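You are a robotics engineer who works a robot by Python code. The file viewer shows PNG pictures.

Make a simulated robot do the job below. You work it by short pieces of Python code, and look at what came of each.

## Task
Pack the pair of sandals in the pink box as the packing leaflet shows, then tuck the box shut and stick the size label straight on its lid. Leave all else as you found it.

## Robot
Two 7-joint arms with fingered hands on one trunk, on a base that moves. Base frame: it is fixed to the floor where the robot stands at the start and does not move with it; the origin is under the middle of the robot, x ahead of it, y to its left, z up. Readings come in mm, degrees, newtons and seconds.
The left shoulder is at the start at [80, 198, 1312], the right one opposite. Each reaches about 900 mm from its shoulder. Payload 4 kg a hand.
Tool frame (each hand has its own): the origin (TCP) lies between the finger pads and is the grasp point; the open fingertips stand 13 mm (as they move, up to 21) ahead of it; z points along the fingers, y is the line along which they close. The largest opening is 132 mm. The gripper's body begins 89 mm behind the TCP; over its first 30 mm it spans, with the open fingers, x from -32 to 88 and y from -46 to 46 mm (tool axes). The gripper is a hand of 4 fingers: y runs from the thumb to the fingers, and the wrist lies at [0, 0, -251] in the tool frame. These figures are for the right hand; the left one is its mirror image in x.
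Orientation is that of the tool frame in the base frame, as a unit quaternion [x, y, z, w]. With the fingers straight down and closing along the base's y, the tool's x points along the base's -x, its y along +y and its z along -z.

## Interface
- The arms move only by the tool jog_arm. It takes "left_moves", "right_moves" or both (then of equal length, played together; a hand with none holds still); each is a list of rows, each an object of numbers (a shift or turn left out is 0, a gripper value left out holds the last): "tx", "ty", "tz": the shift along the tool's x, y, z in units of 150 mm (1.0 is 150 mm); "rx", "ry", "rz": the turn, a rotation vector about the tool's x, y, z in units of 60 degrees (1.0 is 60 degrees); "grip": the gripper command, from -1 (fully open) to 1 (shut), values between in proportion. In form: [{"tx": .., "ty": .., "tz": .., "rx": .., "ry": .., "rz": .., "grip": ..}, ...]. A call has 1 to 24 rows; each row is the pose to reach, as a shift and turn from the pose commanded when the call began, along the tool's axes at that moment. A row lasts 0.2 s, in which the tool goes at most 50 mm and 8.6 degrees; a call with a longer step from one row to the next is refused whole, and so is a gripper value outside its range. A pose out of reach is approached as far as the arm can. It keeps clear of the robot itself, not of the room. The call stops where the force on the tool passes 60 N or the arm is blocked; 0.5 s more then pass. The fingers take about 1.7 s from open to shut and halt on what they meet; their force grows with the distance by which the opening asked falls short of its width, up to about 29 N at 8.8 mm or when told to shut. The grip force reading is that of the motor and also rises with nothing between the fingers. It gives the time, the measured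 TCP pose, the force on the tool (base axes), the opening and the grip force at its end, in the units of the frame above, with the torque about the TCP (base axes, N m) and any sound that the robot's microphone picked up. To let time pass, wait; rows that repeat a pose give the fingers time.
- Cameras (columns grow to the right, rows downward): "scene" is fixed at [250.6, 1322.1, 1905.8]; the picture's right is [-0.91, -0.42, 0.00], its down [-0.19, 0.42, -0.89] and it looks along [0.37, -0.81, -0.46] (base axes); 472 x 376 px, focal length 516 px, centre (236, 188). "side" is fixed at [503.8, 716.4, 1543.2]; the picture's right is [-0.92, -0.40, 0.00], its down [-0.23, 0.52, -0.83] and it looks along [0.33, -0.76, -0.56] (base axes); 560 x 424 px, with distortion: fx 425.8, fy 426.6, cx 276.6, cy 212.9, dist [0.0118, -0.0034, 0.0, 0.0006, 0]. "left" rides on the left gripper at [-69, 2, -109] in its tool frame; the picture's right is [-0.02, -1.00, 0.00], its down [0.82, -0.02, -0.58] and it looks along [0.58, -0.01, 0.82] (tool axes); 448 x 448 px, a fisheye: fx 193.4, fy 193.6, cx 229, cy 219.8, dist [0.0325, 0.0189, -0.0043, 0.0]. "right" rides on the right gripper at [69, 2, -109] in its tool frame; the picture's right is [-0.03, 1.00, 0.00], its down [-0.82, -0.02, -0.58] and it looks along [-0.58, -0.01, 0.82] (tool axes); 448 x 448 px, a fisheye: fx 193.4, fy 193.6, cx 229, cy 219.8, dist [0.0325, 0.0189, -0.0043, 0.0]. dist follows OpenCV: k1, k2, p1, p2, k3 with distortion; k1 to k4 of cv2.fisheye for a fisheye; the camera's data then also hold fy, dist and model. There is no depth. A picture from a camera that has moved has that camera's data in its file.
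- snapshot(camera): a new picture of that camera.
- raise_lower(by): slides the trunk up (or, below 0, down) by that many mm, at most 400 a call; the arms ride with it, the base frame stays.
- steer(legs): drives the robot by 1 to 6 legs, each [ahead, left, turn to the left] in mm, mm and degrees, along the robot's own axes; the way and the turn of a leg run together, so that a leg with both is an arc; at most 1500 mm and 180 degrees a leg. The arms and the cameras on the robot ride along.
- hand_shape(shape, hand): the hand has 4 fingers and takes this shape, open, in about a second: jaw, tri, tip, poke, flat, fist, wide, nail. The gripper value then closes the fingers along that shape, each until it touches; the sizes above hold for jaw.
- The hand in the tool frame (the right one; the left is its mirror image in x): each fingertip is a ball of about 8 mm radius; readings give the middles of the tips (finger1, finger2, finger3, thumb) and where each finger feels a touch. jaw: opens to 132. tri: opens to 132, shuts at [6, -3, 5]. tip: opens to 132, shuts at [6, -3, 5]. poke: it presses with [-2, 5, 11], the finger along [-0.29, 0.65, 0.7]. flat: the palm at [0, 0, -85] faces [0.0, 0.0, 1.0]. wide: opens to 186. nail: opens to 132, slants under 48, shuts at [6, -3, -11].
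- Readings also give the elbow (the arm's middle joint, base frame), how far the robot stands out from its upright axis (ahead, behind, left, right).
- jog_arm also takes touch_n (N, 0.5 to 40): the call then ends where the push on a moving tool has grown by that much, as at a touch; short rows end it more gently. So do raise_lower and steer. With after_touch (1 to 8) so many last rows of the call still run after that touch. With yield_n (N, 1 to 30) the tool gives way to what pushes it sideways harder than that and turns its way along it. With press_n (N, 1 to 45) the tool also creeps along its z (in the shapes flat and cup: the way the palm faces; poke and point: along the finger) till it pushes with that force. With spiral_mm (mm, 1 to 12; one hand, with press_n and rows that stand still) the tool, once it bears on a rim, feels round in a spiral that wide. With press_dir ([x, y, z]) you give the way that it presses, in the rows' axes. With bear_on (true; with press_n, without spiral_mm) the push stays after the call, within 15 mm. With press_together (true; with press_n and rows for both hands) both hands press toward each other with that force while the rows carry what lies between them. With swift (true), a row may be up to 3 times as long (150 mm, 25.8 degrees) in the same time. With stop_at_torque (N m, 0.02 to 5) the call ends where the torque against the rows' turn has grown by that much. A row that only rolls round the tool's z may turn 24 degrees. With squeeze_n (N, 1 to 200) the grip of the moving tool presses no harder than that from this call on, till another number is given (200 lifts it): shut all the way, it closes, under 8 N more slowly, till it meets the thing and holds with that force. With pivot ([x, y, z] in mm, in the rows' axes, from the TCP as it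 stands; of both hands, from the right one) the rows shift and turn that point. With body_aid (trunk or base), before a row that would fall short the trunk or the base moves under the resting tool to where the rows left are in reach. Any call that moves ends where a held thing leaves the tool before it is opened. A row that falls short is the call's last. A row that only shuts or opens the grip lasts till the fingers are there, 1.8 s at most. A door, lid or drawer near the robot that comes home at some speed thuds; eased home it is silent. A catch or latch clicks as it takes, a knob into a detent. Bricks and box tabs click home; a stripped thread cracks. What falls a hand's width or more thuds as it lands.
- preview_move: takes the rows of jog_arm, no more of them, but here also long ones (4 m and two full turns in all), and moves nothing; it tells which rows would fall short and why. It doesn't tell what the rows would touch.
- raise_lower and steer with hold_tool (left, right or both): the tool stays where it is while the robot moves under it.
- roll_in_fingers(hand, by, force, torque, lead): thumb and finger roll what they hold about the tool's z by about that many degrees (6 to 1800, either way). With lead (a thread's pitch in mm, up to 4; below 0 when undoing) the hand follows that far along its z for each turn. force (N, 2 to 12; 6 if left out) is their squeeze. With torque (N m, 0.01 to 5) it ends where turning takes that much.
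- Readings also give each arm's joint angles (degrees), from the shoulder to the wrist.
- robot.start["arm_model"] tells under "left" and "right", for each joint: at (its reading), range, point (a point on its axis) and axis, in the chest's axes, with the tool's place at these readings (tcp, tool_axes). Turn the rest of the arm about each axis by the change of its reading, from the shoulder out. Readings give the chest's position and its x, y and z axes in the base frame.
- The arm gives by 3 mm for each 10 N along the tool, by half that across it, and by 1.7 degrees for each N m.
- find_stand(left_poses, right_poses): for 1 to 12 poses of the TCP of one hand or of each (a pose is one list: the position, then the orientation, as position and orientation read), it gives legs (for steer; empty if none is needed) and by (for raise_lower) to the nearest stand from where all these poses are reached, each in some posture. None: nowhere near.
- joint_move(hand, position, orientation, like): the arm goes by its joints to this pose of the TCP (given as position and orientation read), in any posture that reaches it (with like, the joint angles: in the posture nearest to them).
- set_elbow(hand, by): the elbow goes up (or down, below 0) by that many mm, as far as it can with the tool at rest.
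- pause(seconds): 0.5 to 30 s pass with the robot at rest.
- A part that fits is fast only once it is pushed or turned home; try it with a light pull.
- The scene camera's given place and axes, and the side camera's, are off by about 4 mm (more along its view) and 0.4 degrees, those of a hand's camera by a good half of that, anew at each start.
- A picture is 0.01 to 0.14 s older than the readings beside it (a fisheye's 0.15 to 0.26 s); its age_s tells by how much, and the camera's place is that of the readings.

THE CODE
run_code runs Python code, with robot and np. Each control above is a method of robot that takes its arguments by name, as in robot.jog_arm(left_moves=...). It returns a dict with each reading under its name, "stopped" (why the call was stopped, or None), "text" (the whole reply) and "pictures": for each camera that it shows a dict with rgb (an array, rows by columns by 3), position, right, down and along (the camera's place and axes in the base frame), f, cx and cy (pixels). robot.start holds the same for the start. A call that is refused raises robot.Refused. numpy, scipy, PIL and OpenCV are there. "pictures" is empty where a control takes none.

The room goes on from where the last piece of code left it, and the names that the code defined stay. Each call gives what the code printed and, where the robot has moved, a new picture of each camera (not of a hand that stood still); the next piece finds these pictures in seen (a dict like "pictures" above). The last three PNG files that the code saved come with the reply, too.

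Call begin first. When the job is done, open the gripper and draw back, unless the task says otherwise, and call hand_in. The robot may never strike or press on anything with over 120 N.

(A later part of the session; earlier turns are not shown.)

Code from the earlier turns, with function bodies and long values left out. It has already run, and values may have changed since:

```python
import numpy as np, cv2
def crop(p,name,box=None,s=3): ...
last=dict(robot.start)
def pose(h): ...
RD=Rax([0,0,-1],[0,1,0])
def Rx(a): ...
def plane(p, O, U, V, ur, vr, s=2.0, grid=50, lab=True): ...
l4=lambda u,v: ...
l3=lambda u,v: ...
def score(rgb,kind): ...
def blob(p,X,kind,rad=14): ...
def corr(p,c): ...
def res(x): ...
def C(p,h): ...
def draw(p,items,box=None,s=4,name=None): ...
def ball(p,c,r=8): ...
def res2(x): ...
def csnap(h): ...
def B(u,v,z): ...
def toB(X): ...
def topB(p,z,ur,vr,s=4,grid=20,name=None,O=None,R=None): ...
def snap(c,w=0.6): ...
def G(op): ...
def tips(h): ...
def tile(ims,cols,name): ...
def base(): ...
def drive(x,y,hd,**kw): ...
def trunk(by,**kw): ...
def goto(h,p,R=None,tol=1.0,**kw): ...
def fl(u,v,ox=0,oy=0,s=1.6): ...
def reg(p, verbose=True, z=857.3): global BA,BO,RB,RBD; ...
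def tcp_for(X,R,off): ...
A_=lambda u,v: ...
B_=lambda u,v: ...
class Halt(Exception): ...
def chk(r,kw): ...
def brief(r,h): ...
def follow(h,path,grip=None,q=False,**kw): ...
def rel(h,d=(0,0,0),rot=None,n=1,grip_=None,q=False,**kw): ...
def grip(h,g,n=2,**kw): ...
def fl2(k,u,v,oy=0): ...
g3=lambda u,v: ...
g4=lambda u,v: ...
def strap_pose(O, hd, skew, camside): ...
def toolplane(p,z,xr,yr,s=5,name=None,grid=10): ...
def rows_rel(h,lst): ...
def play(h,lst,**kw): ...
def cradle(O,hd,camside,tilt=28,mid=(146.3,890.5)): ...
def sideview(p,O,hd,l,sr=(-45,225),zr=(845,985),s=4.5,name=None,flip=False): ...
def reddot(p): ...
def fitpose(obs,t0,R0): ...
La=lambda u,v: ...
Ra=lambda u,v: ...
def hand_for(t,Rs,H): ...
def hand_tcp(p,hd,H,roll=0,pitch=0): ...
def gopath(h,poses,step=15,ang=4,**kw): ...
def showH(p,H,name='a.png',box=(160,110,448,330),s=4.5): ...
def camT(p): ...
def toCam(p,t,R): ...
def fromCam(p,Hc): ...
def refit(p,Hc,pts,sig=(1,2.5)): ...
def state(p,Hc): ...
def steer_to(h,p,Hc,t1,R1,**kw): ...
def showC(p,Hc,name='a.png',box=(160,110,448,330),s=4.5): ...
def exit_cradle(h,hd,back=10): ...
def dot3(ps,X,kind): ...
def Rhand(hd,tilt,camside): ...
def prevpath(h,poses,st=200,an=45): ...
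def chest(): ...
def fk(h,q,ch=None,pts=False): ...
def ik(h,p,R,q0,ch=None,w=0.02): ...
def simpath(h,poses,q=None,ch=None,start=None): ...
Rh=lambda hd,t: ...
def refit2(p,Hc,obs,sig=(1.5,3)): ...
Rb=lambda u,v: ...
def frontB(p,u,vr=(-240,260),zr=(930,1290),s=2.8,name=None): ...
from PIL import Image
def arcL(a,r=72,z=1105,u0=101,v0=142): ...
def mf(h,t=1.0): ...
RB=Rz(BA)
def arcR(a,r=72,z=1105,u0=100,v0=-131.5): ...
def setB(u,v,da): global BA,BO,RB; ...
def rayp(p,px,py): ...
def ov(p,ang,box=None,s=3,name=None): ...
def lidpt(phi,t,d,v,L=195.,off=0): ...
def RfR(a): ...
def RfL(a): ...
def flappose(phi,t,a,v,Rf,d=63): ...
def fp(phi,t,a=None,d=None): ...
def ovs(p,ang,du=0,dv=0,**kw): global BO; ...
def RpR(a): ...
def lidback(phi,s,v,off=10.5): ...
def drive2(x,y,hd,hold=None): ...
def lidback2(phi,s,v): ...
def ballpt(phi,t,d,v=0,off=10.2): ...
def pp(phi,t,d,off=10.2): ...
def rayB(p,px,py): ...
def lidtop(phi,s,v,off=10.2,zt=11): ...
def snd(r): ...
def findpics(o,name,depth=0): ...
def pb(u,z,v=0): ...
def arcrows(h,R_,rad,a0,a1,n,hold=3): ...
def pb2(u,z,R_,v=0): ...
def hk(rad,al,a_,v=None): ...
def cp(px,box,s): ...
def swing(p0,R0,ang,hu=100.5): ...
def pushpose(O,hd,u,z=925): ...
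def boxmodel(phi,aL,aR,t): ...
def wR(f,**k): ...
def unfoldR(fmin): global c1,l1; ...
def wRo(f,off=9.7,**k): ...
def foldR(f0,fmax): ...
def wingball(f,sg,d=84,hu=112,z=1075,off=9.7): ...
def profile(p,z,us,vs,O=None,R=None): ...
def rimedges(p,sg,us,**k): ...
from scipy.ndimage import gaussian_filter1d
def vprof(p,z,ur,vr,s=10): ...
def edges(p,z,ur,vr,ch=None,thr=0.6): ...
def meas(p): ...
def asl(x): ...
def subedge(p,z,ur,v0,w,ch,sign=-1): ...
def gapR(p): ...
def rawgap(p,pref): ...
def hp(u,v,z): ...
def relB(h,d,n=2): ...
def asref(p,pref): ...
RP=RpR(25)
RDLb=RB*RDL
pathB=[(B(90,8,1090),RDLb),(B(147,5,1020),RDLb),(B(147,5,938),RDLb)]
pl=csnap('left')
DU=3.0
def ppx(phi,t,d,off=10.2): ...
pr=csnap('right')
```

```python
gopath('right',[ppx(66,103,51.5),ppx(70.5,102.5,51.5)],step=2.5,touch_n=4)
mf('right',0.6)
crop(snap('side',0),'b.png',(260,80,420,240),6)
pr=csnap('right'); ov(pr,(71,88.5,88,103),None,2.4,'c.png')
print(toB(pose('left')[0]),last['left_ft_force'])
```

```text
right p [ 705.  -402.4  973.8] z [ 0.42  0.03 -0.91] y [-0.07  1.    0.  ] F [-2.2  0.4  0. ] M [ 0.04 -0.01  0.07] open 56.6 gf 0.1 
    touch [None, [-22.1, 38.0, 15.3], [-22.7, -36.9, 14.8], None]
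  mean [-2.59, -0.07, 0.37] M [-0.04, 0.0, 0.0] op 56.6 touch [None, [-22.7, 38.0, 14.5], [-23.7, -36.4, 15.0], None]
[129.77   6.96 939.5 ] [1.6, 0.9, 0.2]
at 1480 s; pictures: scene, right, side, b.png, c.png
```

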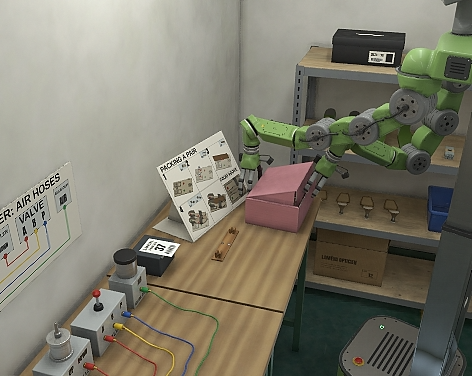

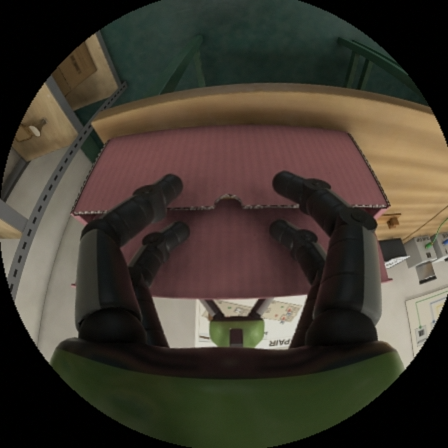

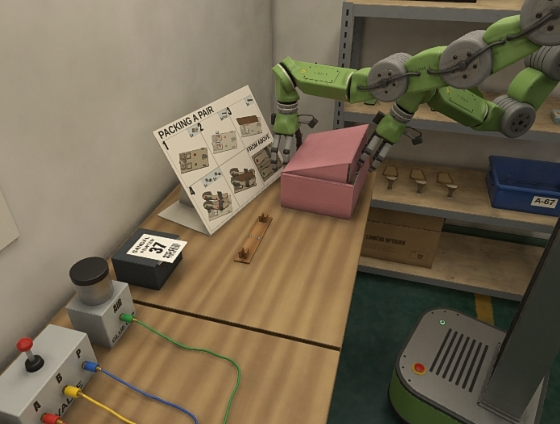

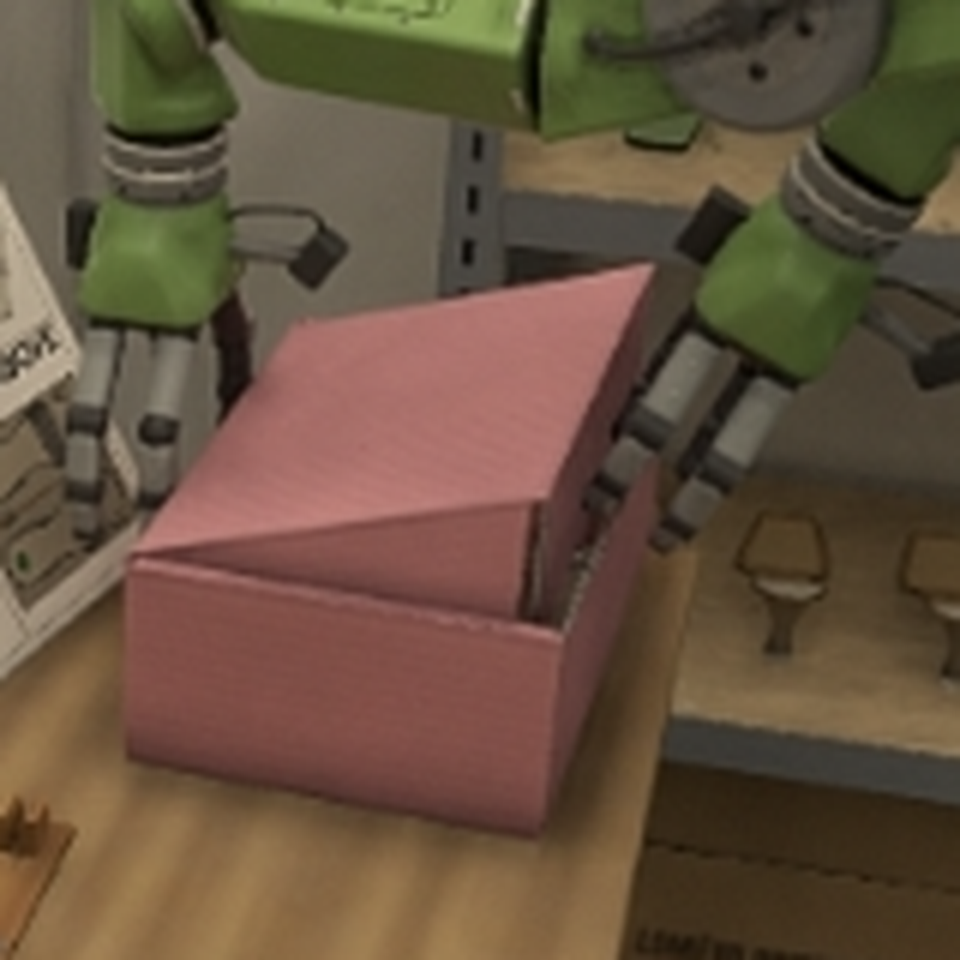

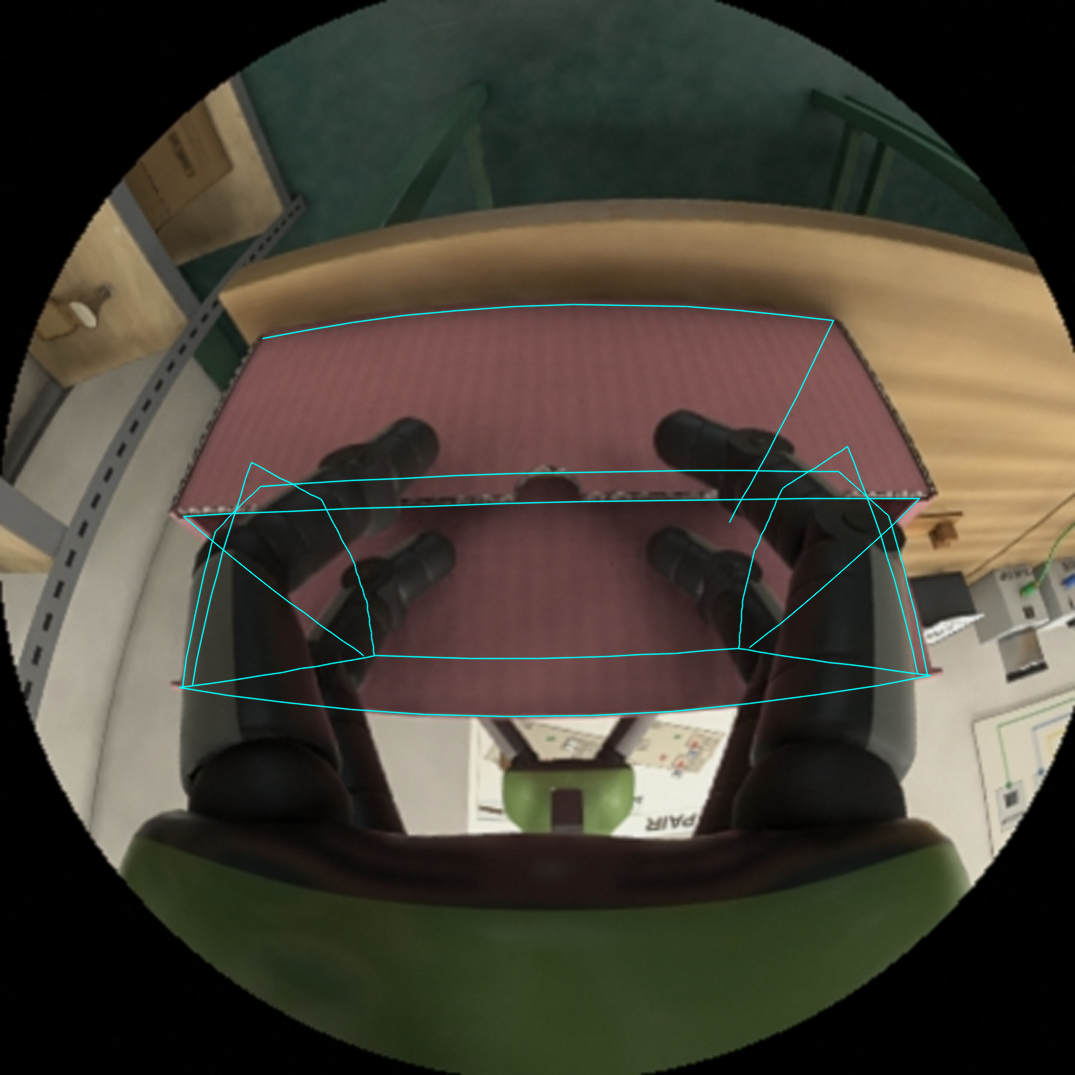

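```python
def lt(ph,s,v,off): return (lidtop(ph,s,v,off)+RB.apply([DU,0,0]),RDLb)
gopath('left',[(B(138,6,942),RDLb),(B(138,10,1015),RDLb)],step=8)
gopath('left',[(B(90,20,1035),RDLb),lt(71,100,20,22)],step=10,grip=G(70))
gopath('left',[lt(71,100,20,4.0)],step=2,touch_n=1.6)
mf('left',0.6); mf('right',0.5)
print(toB(pose('left')[0]))
crop(snap('side',0),'b.png',(260,80,420,240),6)
```

```text
left p [ 956.5 -373.3 1014.1] z [ 0.  0. -1.] y [ 0.08 -1.   -0.  ] F [-0.4 -0.6 -0.1] M [-0.02 -0.04  0.01] open 110.3 gf 0.1 
left p [ 852.3 -371.1 1025.9] z [ 0.  0. -1.] y [ 0.07 -1.    0.  ] F [ 0.4 -1.   0.6] M [0.01 0.01 0.  ] open 69.8 gf 0.1 
left p [ 847.6 -371.7 1009.9] z [ 0.  0. -1.] y [ 0.07 -1.    0.  ] F [ 0.2 -0.1  0.7] M [0.04 0.02 0.01] open 69.9 gf 0.0 STOP: stopped in row 10 (left hand): the force on the tool changed by as much as was asked; the commanded pose now l
  mean [0.0, 0.23, 0.37] M [-0.04, -0.02, 0.01] op 69.9 touch None
  mean [-2.82, -0.09, 0.66] M [-0.03, 0.01, 0.02] op 56.0 touch [None, [-22.5, 35.8, 14.8], [-22.9, -37.5, 14.8], None]
[  28.4    19.56 1009.9 ]
at 1491 s; pictures: scene, left, side, b.png
```

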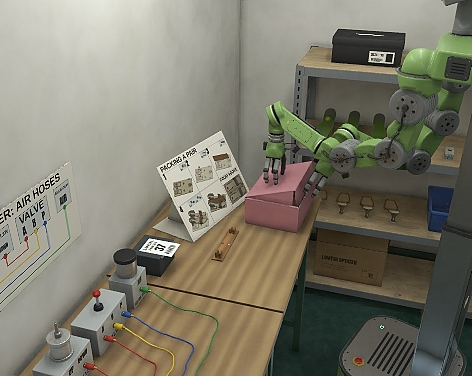

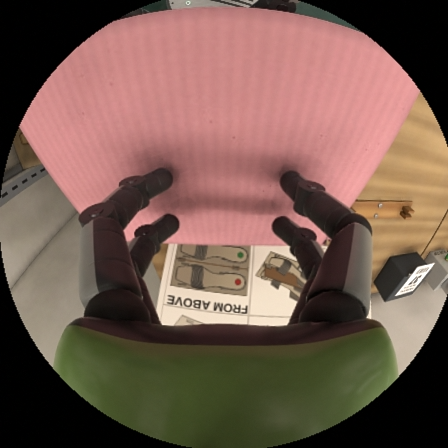

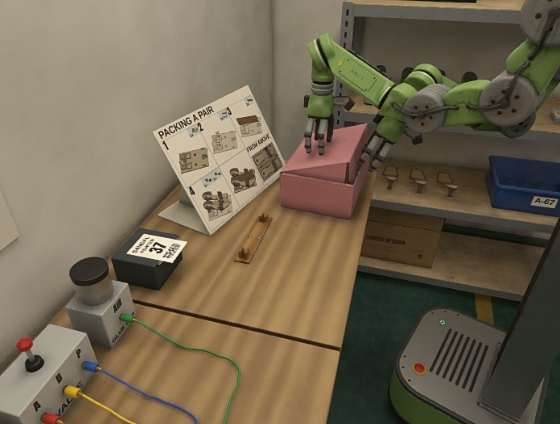

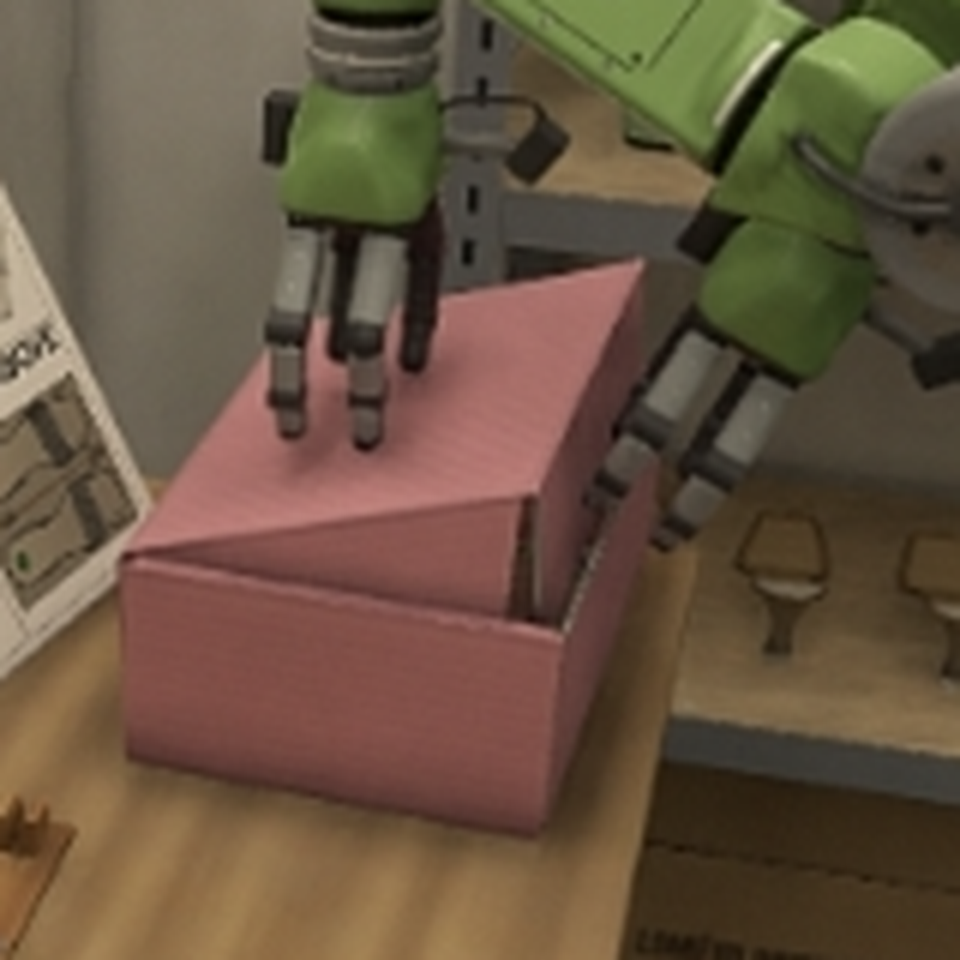

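```python
for k in range(4):
    relB('left',[0,0,-1.0]); r=mf('left',0.5)
    if r.get('left_touch'): break
print(toB(pose('left')[0]))
p0=pose('right')[0]
gopath('right',[(p0+RB.apply([-6,0,1.5]),RP),(p0+RB.apply([-16,0,5]),RP)],step=2)
gopath('right',[(p0+RB.apply([-55,0,25]),RP)],step=8)
mf('left',0.6)
crop(snap('side',0),'b.png',(260,80,420,240),6)
pr=csnap('right'); HU=106; ov(pr,(71,88.5,88,95),None,2.4,'c.png')
```

```text
mean [-0.12, -0.07, 1.56] M [-0.07, 0.02, -0.03] op 69.9 touch [[-23.2, 44.7, 14.0], None, None, None]
[  27.92   19.9  1009.  ]
right p [ 686.3 -403.5  978.6] z [ 0.42  0.03 -0.91] y [-0.07  1.    0.  ] F [-0.9 -0.9  0.3] M [-0.02 -0.01  0.01] open 56.2 gf 0.1 
right p [ 652.5 -403.9  998.8] z [ 0.42  0.03 -0.91] y [-0.07  1.   -0.  ] F [-0.3  0.8  0.4] M [0.   0.01 0.02] open 56.2 gf 0.1 
  mean [0.23, 0.82, 1.39] M [-0.03, 0.04, -0.01] op 69.8 touch [[-23.2, 44.0, 14.3], None, None, None]
at 1498 s; pictures: scene, right, side, b.png, c.png
```

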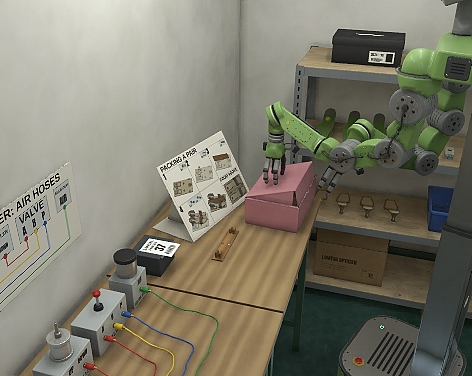

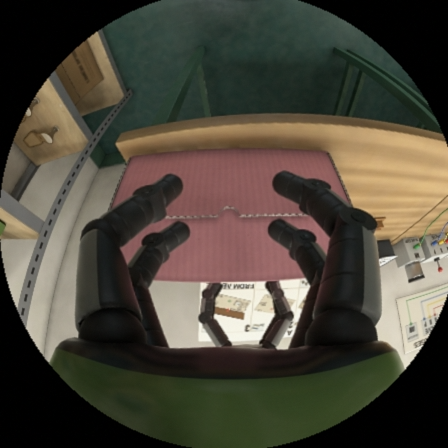

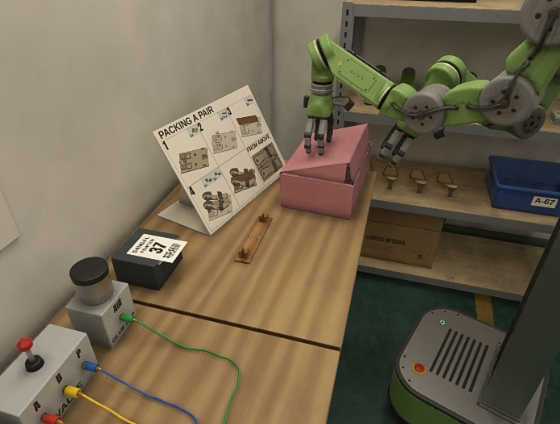

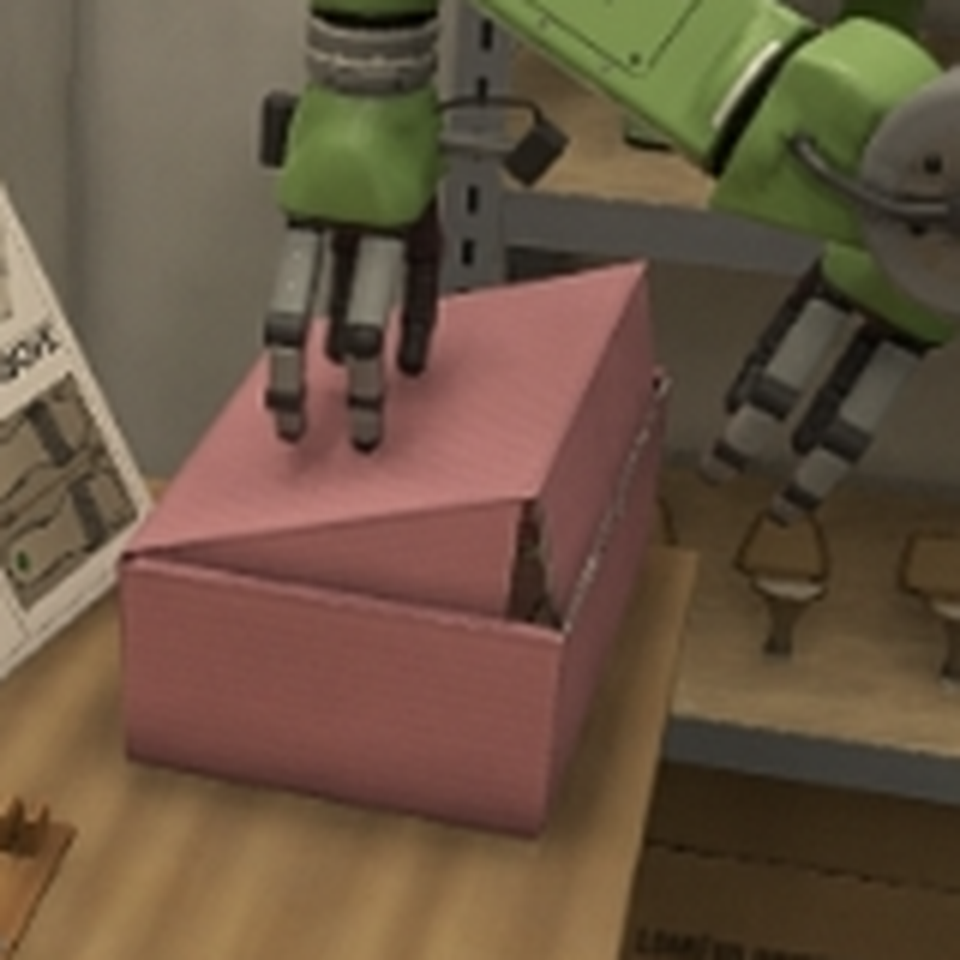

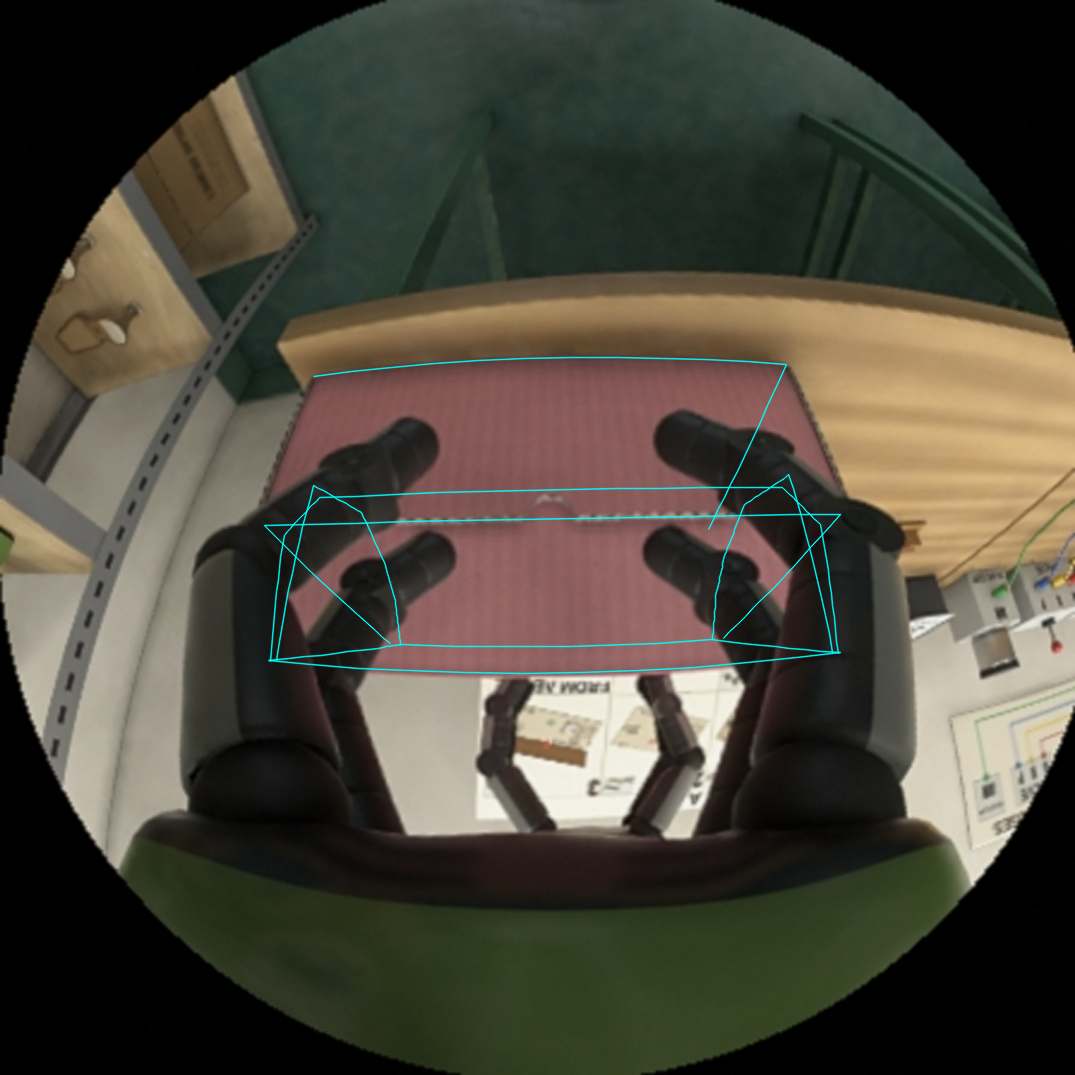

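```python
r=gopath('left',[lt(ph,100,20,4.5) for ph in (73,76,79,82)],step=2,touch_n=4); snd(r)
mf('left',0.6); print(toB(pose('left')[0]))
r=gopath('left',[lt(ph,100,20,4.5) for ph in (83.5,85,86.5,88)],step=1.2,touch_n=3.5); snd(r)
mf('left',0.6); print(toB(pose('left')[0]))
crop(snap('side',0),'b.png',(260,80,420,240),6)
pr=csnap('right'); crop(pr,'c.png',None,2.4)
```

```text
left p [ 842.5 -373.6  989. ] z [-0.   -0.01 -1.  ] y [ 0.07 -1.    0.01] F [-0.8 -0.4  1.6] M [-0.1   0.04 -0.01] open 69.9 gf 0.1 
    touch [[-22.9, 45.2, 14.6], None, None, None]
  mean [0.17, -0.19, 1.91] M [-0.06, 0.09, 0.0] op 70.2 touch [[-23.0, 44.3, 15.2], None, None, None]
[ 23.18  18.02 989.  ]
left p [ 840.  -370.3  987.7] z [-0. -0. -1.] y [ 0.07 -1.    0.  ] F [0.9 0.  2.4] M [-0.08  0.05 -0.01] open 69.5 gf 0.1 STOP: stopped in row 10 (left hand): the force on the tool changed by as much as was asked; the commanded pose now l
    touch [[-22.5, 43.8, 14.9], None, None, None]
  mean [-0.34, 0.79, 2.57] M [-0.1, 0.08, -0.1] op 69.7 touch [[-22.4, 43.6, 14.6], None, None, None]
[ 20.92  21.49 987.7 ]
at 1505 s; pictures: scene, left, side, b.png, c.png
```

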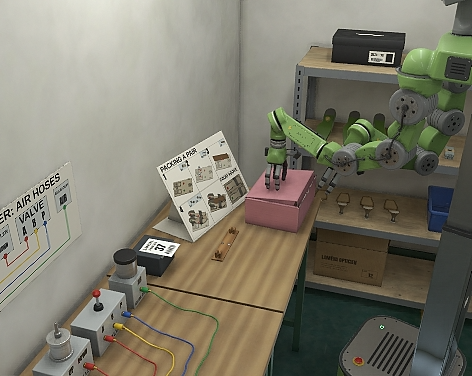

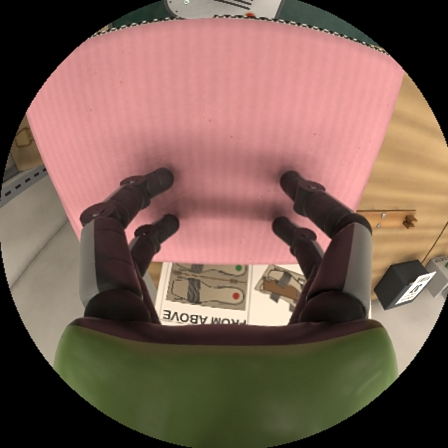

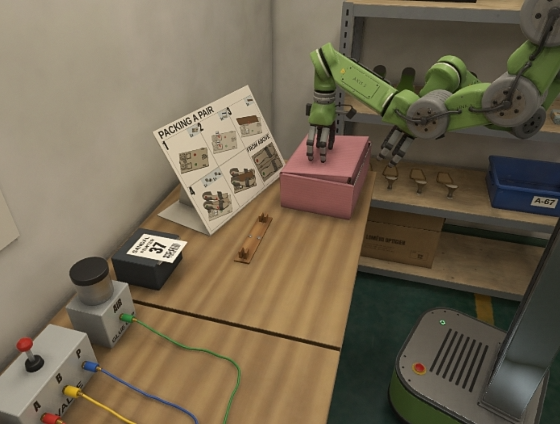

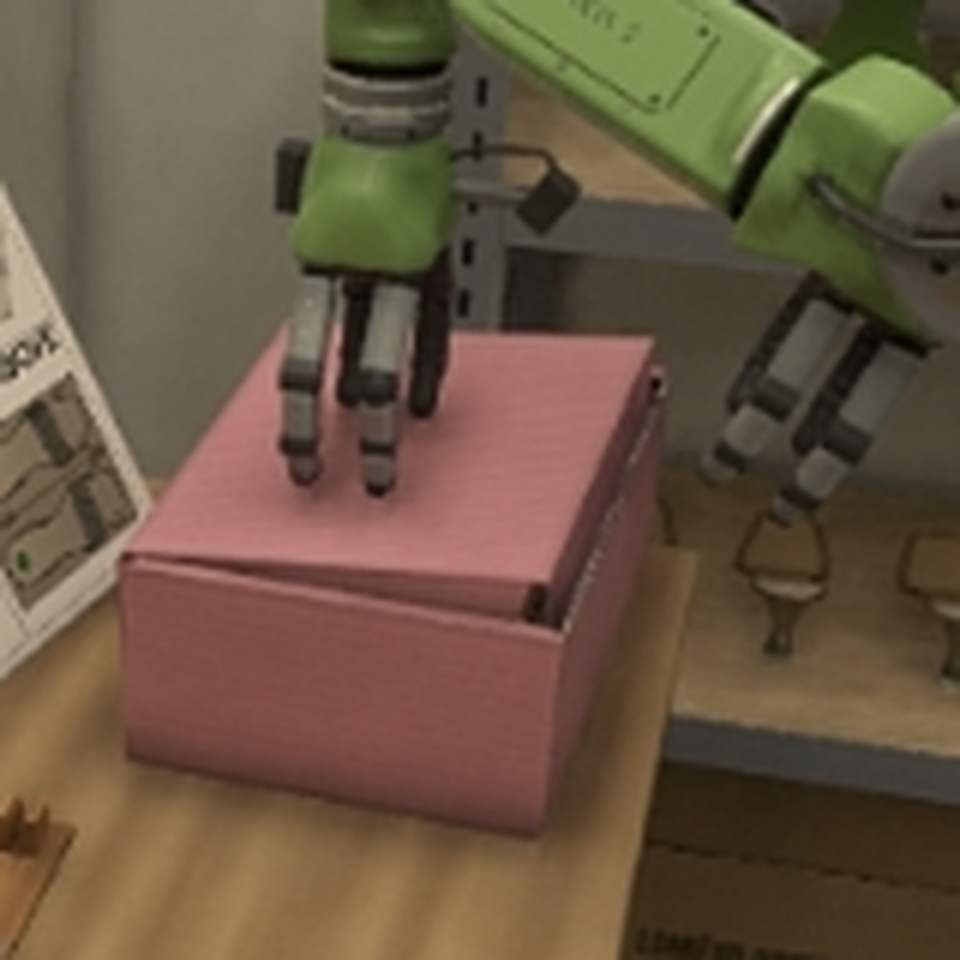

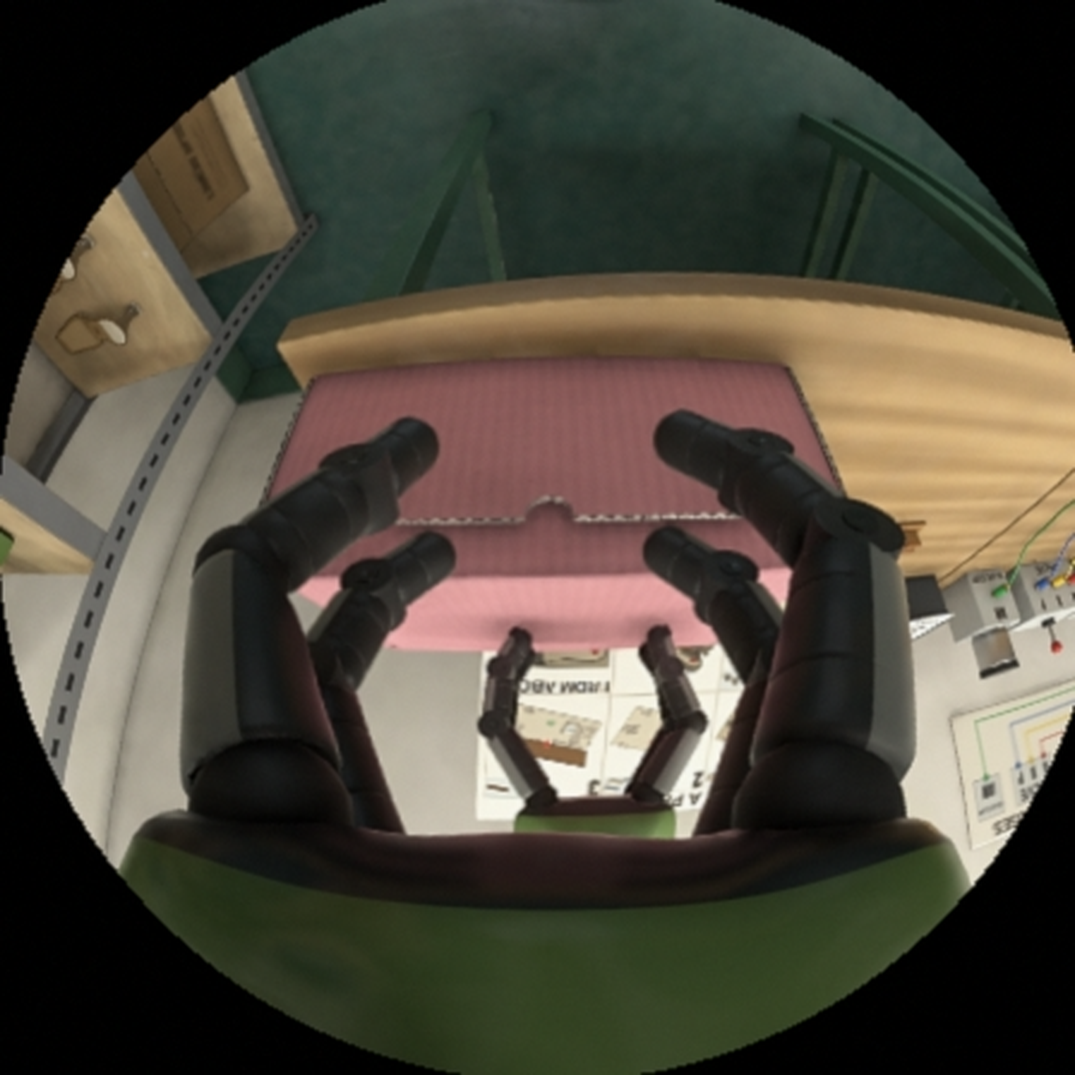

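```python
pref=pr
def lidz(p,u=-89):
    q=asref(p,pref)
    im=plane(q,B(u,0,0),RB.apply([0,-1,0]),[0,0,-1],(-30,30),(-1000,-950),10).astype(float).mean((1,2))
    zs=1000-(np.arange(len(im))+.5)/10
    d=gaussian_filter1d(im,4,order=1); i=np.argmin(d); return round(float(zs[i]),2)
print(lidz(pr))
for k in range(8):
    r=relB('left',[0,0,-0.8]); snd(r)
    r=mf('left',0.5); F=r['left_mean force'][2]
    p=csnap('right'); print('   z',toB(pose('left')[0]).round(1),'lid',lidz(p))
    if F>11.5: break
```

```text
981.45
  mean [0.85, 1.09, 3.5] M [-0.13, 0.04, 0.03] op 69.7 touch [[-22.6, 43.8, 14.0], None, None, None]
   z [ 20.7  21.1 986.4] lid 981.35
  mean [1.48, 0.96, 5.02] M [-0.23, 0.09, 0.06] op 70.1 touch [[-23.2, 45.1, 14.3], None, None, None]
   z [ 20.6  21.5 986.2] lid 981.15
  mean [-0.57, 0.89, 6.08] M [-0.26, 0.09, -0.07] op 70.1 touch [[-23.3, 45.0, 14.2], None, None, None]
   z [ 20.9  21.4 986.1] lid 981.15
  mean [0.38, 0.79, 7.17] M [-0.33, 0.19, 0.03] op 69.7 touch [[-23.4, 44.6, 14.0], None, None, None]
   z [ 21.4  21.  986.4] lid 980.95
  mean [0.58, 0.89, 7.91] M [-0.34, 0.18, 0.03] op 69.8 touch [[-22.7, 43.9, 13.7], None, None, None]
   z [ 21.5  21.4 986.5] lid 980.95
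  mean [0.76, 0.72, 9.66] M [-0.4, 0.19, -0.01] op 69.7 touch [[-22.9, 44.2, 13.3], None, None, None]
   z [ 21.6  21.7 986.3] lid 980.65
  mean [-0.53, 1.77, 11.35] M [-0.45, 0.23, -0.06] op 69.6 touch [[-23.3, 43.9, 14.5], None, None, [-22.7, -46.9, 13.0]]
   z [ 21.7  21.4 986.1] lid 980.45
  mean [-0.19, 1.41, 11.53] M [-0.21, 0.26, -0.03] op 70.0 touch [[-22.8, 43.2, 13.8], None, None, [-22.7, -46.9, 14.2]]
   z [ 21.9  21.1 986.2] lid 980.35
at 1519 s; pictures: scene, side
```

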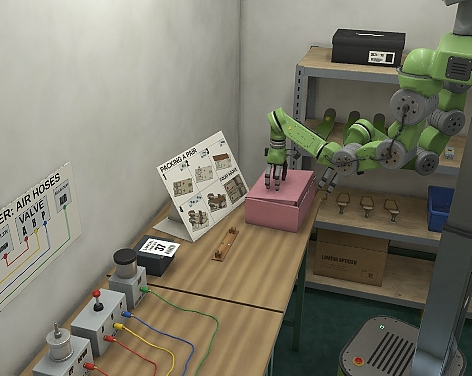

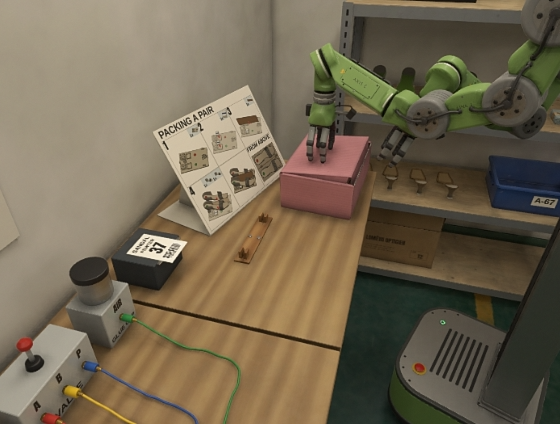

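```python
for k in range(7):
    r=relB('left',[0,0,-0.9]); snd(r)
    r=mf('left',0.5); F=r['left_mean force'][2]
    p=csnap('right'); lz=lidz(p); print('   z',toB(pose('left')[0]).round(1),'lid',lz)
    if F>19.5 or lz<977.5: break
```

```text
mean [-0.83, 1.3, 14.08] M [-0.32, 0.31, -0.11] op 70.0 touch [[-22.9, 45.2, 12.9], None, None, [-22.2, -46.6, 14.1]]
   z [ 20.9  21.8 985.4] lid 980.25
  mean [-0.88, 1.89, 13.78] M [-0.45, 0.27, -0.13] op 69.4 touch [[-23.0, 44.7, 13.9], None, None, [-23.0, -47.8, 12.8]]
   z [ 21.   21.5 985.3] lid 980.15
  mean [-1.15, 1.29, 16.59] M [-0.46, 0.37, -0.11] op 70.2 touch [[-23.4, 43.8, 14.3], None, None, [-23.2, -47.6, 12.7]]
   z [ 21.   21.8 985.5] lid 980.05
  mean [-1.31, 1.1, 18.31] M [-0.47, 0.41, -0.09] op 70.2 touch [[-23.0, 44.2, 14.0], None, None, [-23.1, -48.6, 12.2]]
   z [ 21.3  21.7 985.2] lid 980.05
  mean [-1.35, 1.5, 18.25] M [-0.44, 0.41, -0.05] op 69.8 touch [[-22.8, 44.4, 14.1], None, None, [-23.6, -46.8, 13.6]]
   z [ 21.4  21.7 984.9] lid 980.05
  mean [-1.69, 1.14, 21.35] M [-0.36, 0.53, -0.11] op 70.5 touch [[-22.3, 44.2, 13.3], None, None, [-22.9, -47.8, 14.6]]
   z [ 21.7  21.3 985.8] lid 979.95
at 1531 s; pictures: scene, side
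```

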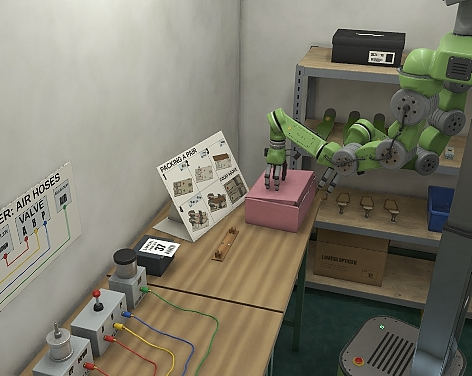

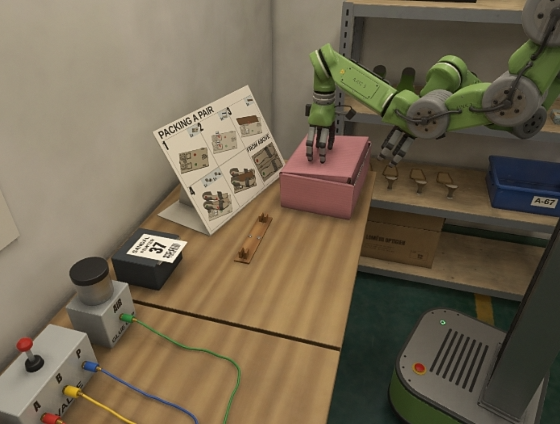

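```python
p0=pose('left')[0]
relB('left',[0,0,6],4); relB('left',[0,0,6],4); mf('left',0.5)
gopath('left',[(B(22,20,1020),RDLb)],step=6)
p=csnap('right'); print(lidz(p))
pl=csnap('left'); crop(pl,'a.png',None,2.4)
crop(snap('side',0),'b.png',(260,100,400,240),7)
```

```text
mean [0.54, 0.05, 1.85] M [-0.08, 0.02, 0.03] op 70.3 touch [[-24.0, 46.1, 14.0], None, None, None]
left p [ 840.3 -371.9 1019.9] z [ 0.    0.01 -1.  ] y [ 0.07 -1.   -0.01] F [0.3 0.2 0.4] M [ 0.03  0.02 -0.01] open 70.1 gf 0.0 
981.25
at 1537 s; pictures: scene, left, side, a.png, b.png
```

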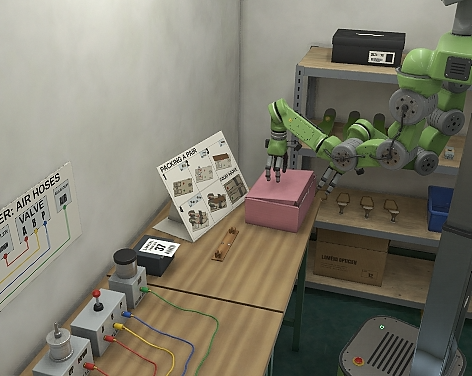

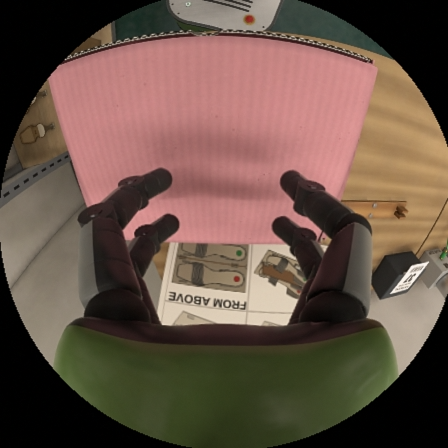

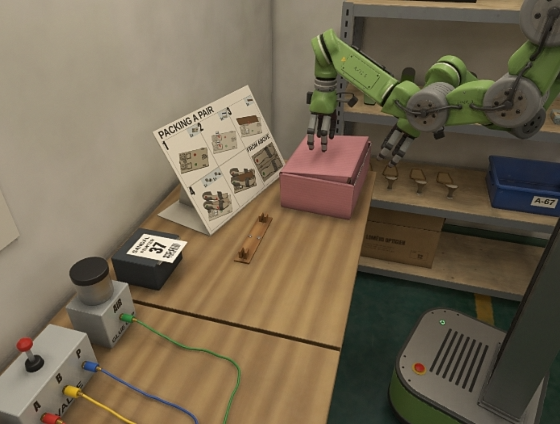

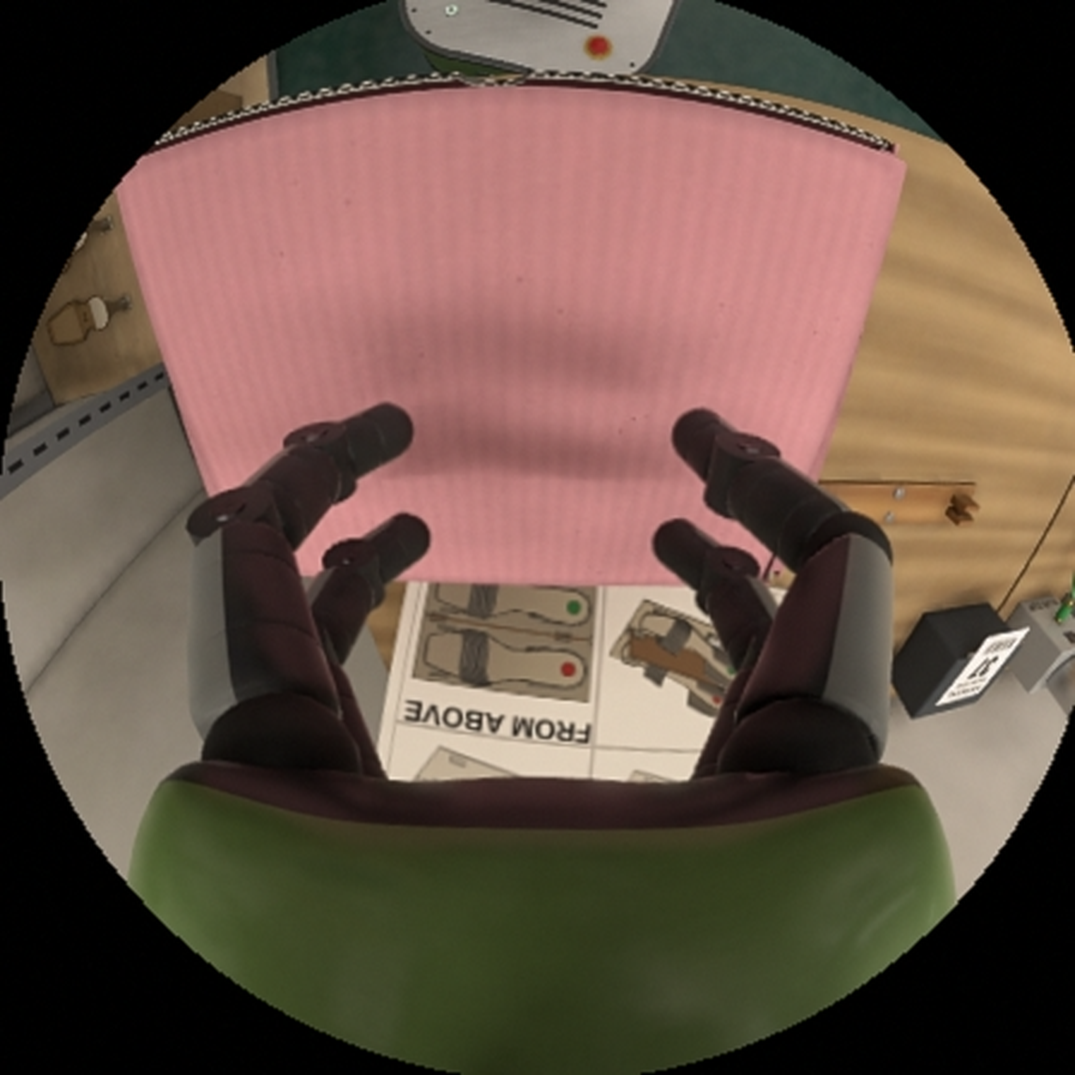

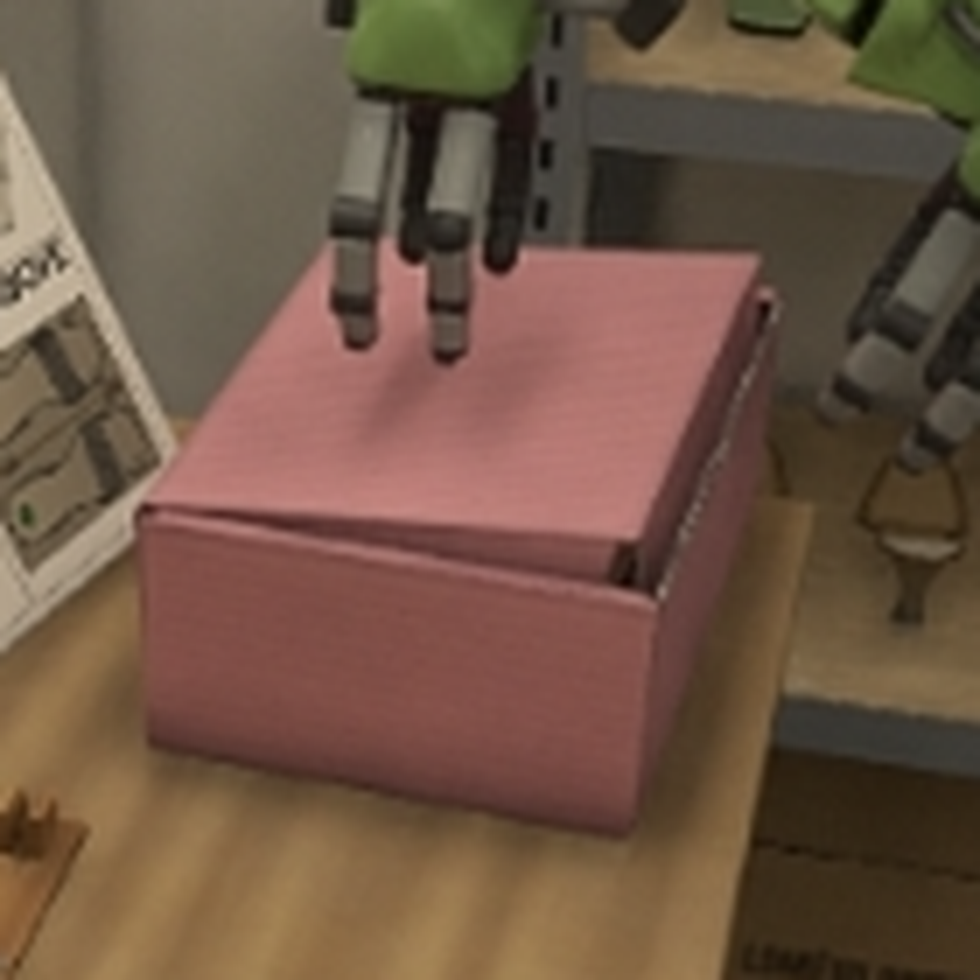

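```python
gopath('left',[(B(22,20,1060),RDLb),(B(40,330,1100),RDLb)],step=25)
gopath('right',[(B(-140,-20,1030),RP),(B(-60,-40,1020),RpR(12)),(B(-30,-40,1003),RB*RD)],step=15,ang=5,grip=G(100))
S3={}
S3['c']=csnap('right'); print(toB(S3['c']['position']))
def enh(im,g=0.5):
    return (255*(im/255.)**g).astype(np.uint8)
Image.fromarray(enh(topB(S3['c'],900,(-130,-60),(-160,100),5,10),0.6)).save('a.png')
crop(enh(S3['c']['rgb'],0.6),'b.png',(60,30,400,170),4)
```

```text
left p [ 838.5  -59.8 1099.8] z [-0. -0. -1.] y [ 0.06 -1.    0.  ] F [-0.2  0.1 -0.1] M [0.01 0.   0.01] open 70.1 gf 0.0 
right p [ 791.4 -435.4 1003.6] z [-0.01 -0.   -1.  ] y [-0.07  1.   -0.  ] F [ 0.2  0.7 -0.4] M [ 0.02 -0.03 -0.01] open 97.8 gf 0.2 
[ -98.57  -36.74 1106.94]
at 1544 s; pictures: scene, right, left, side, a.png, b.png
```

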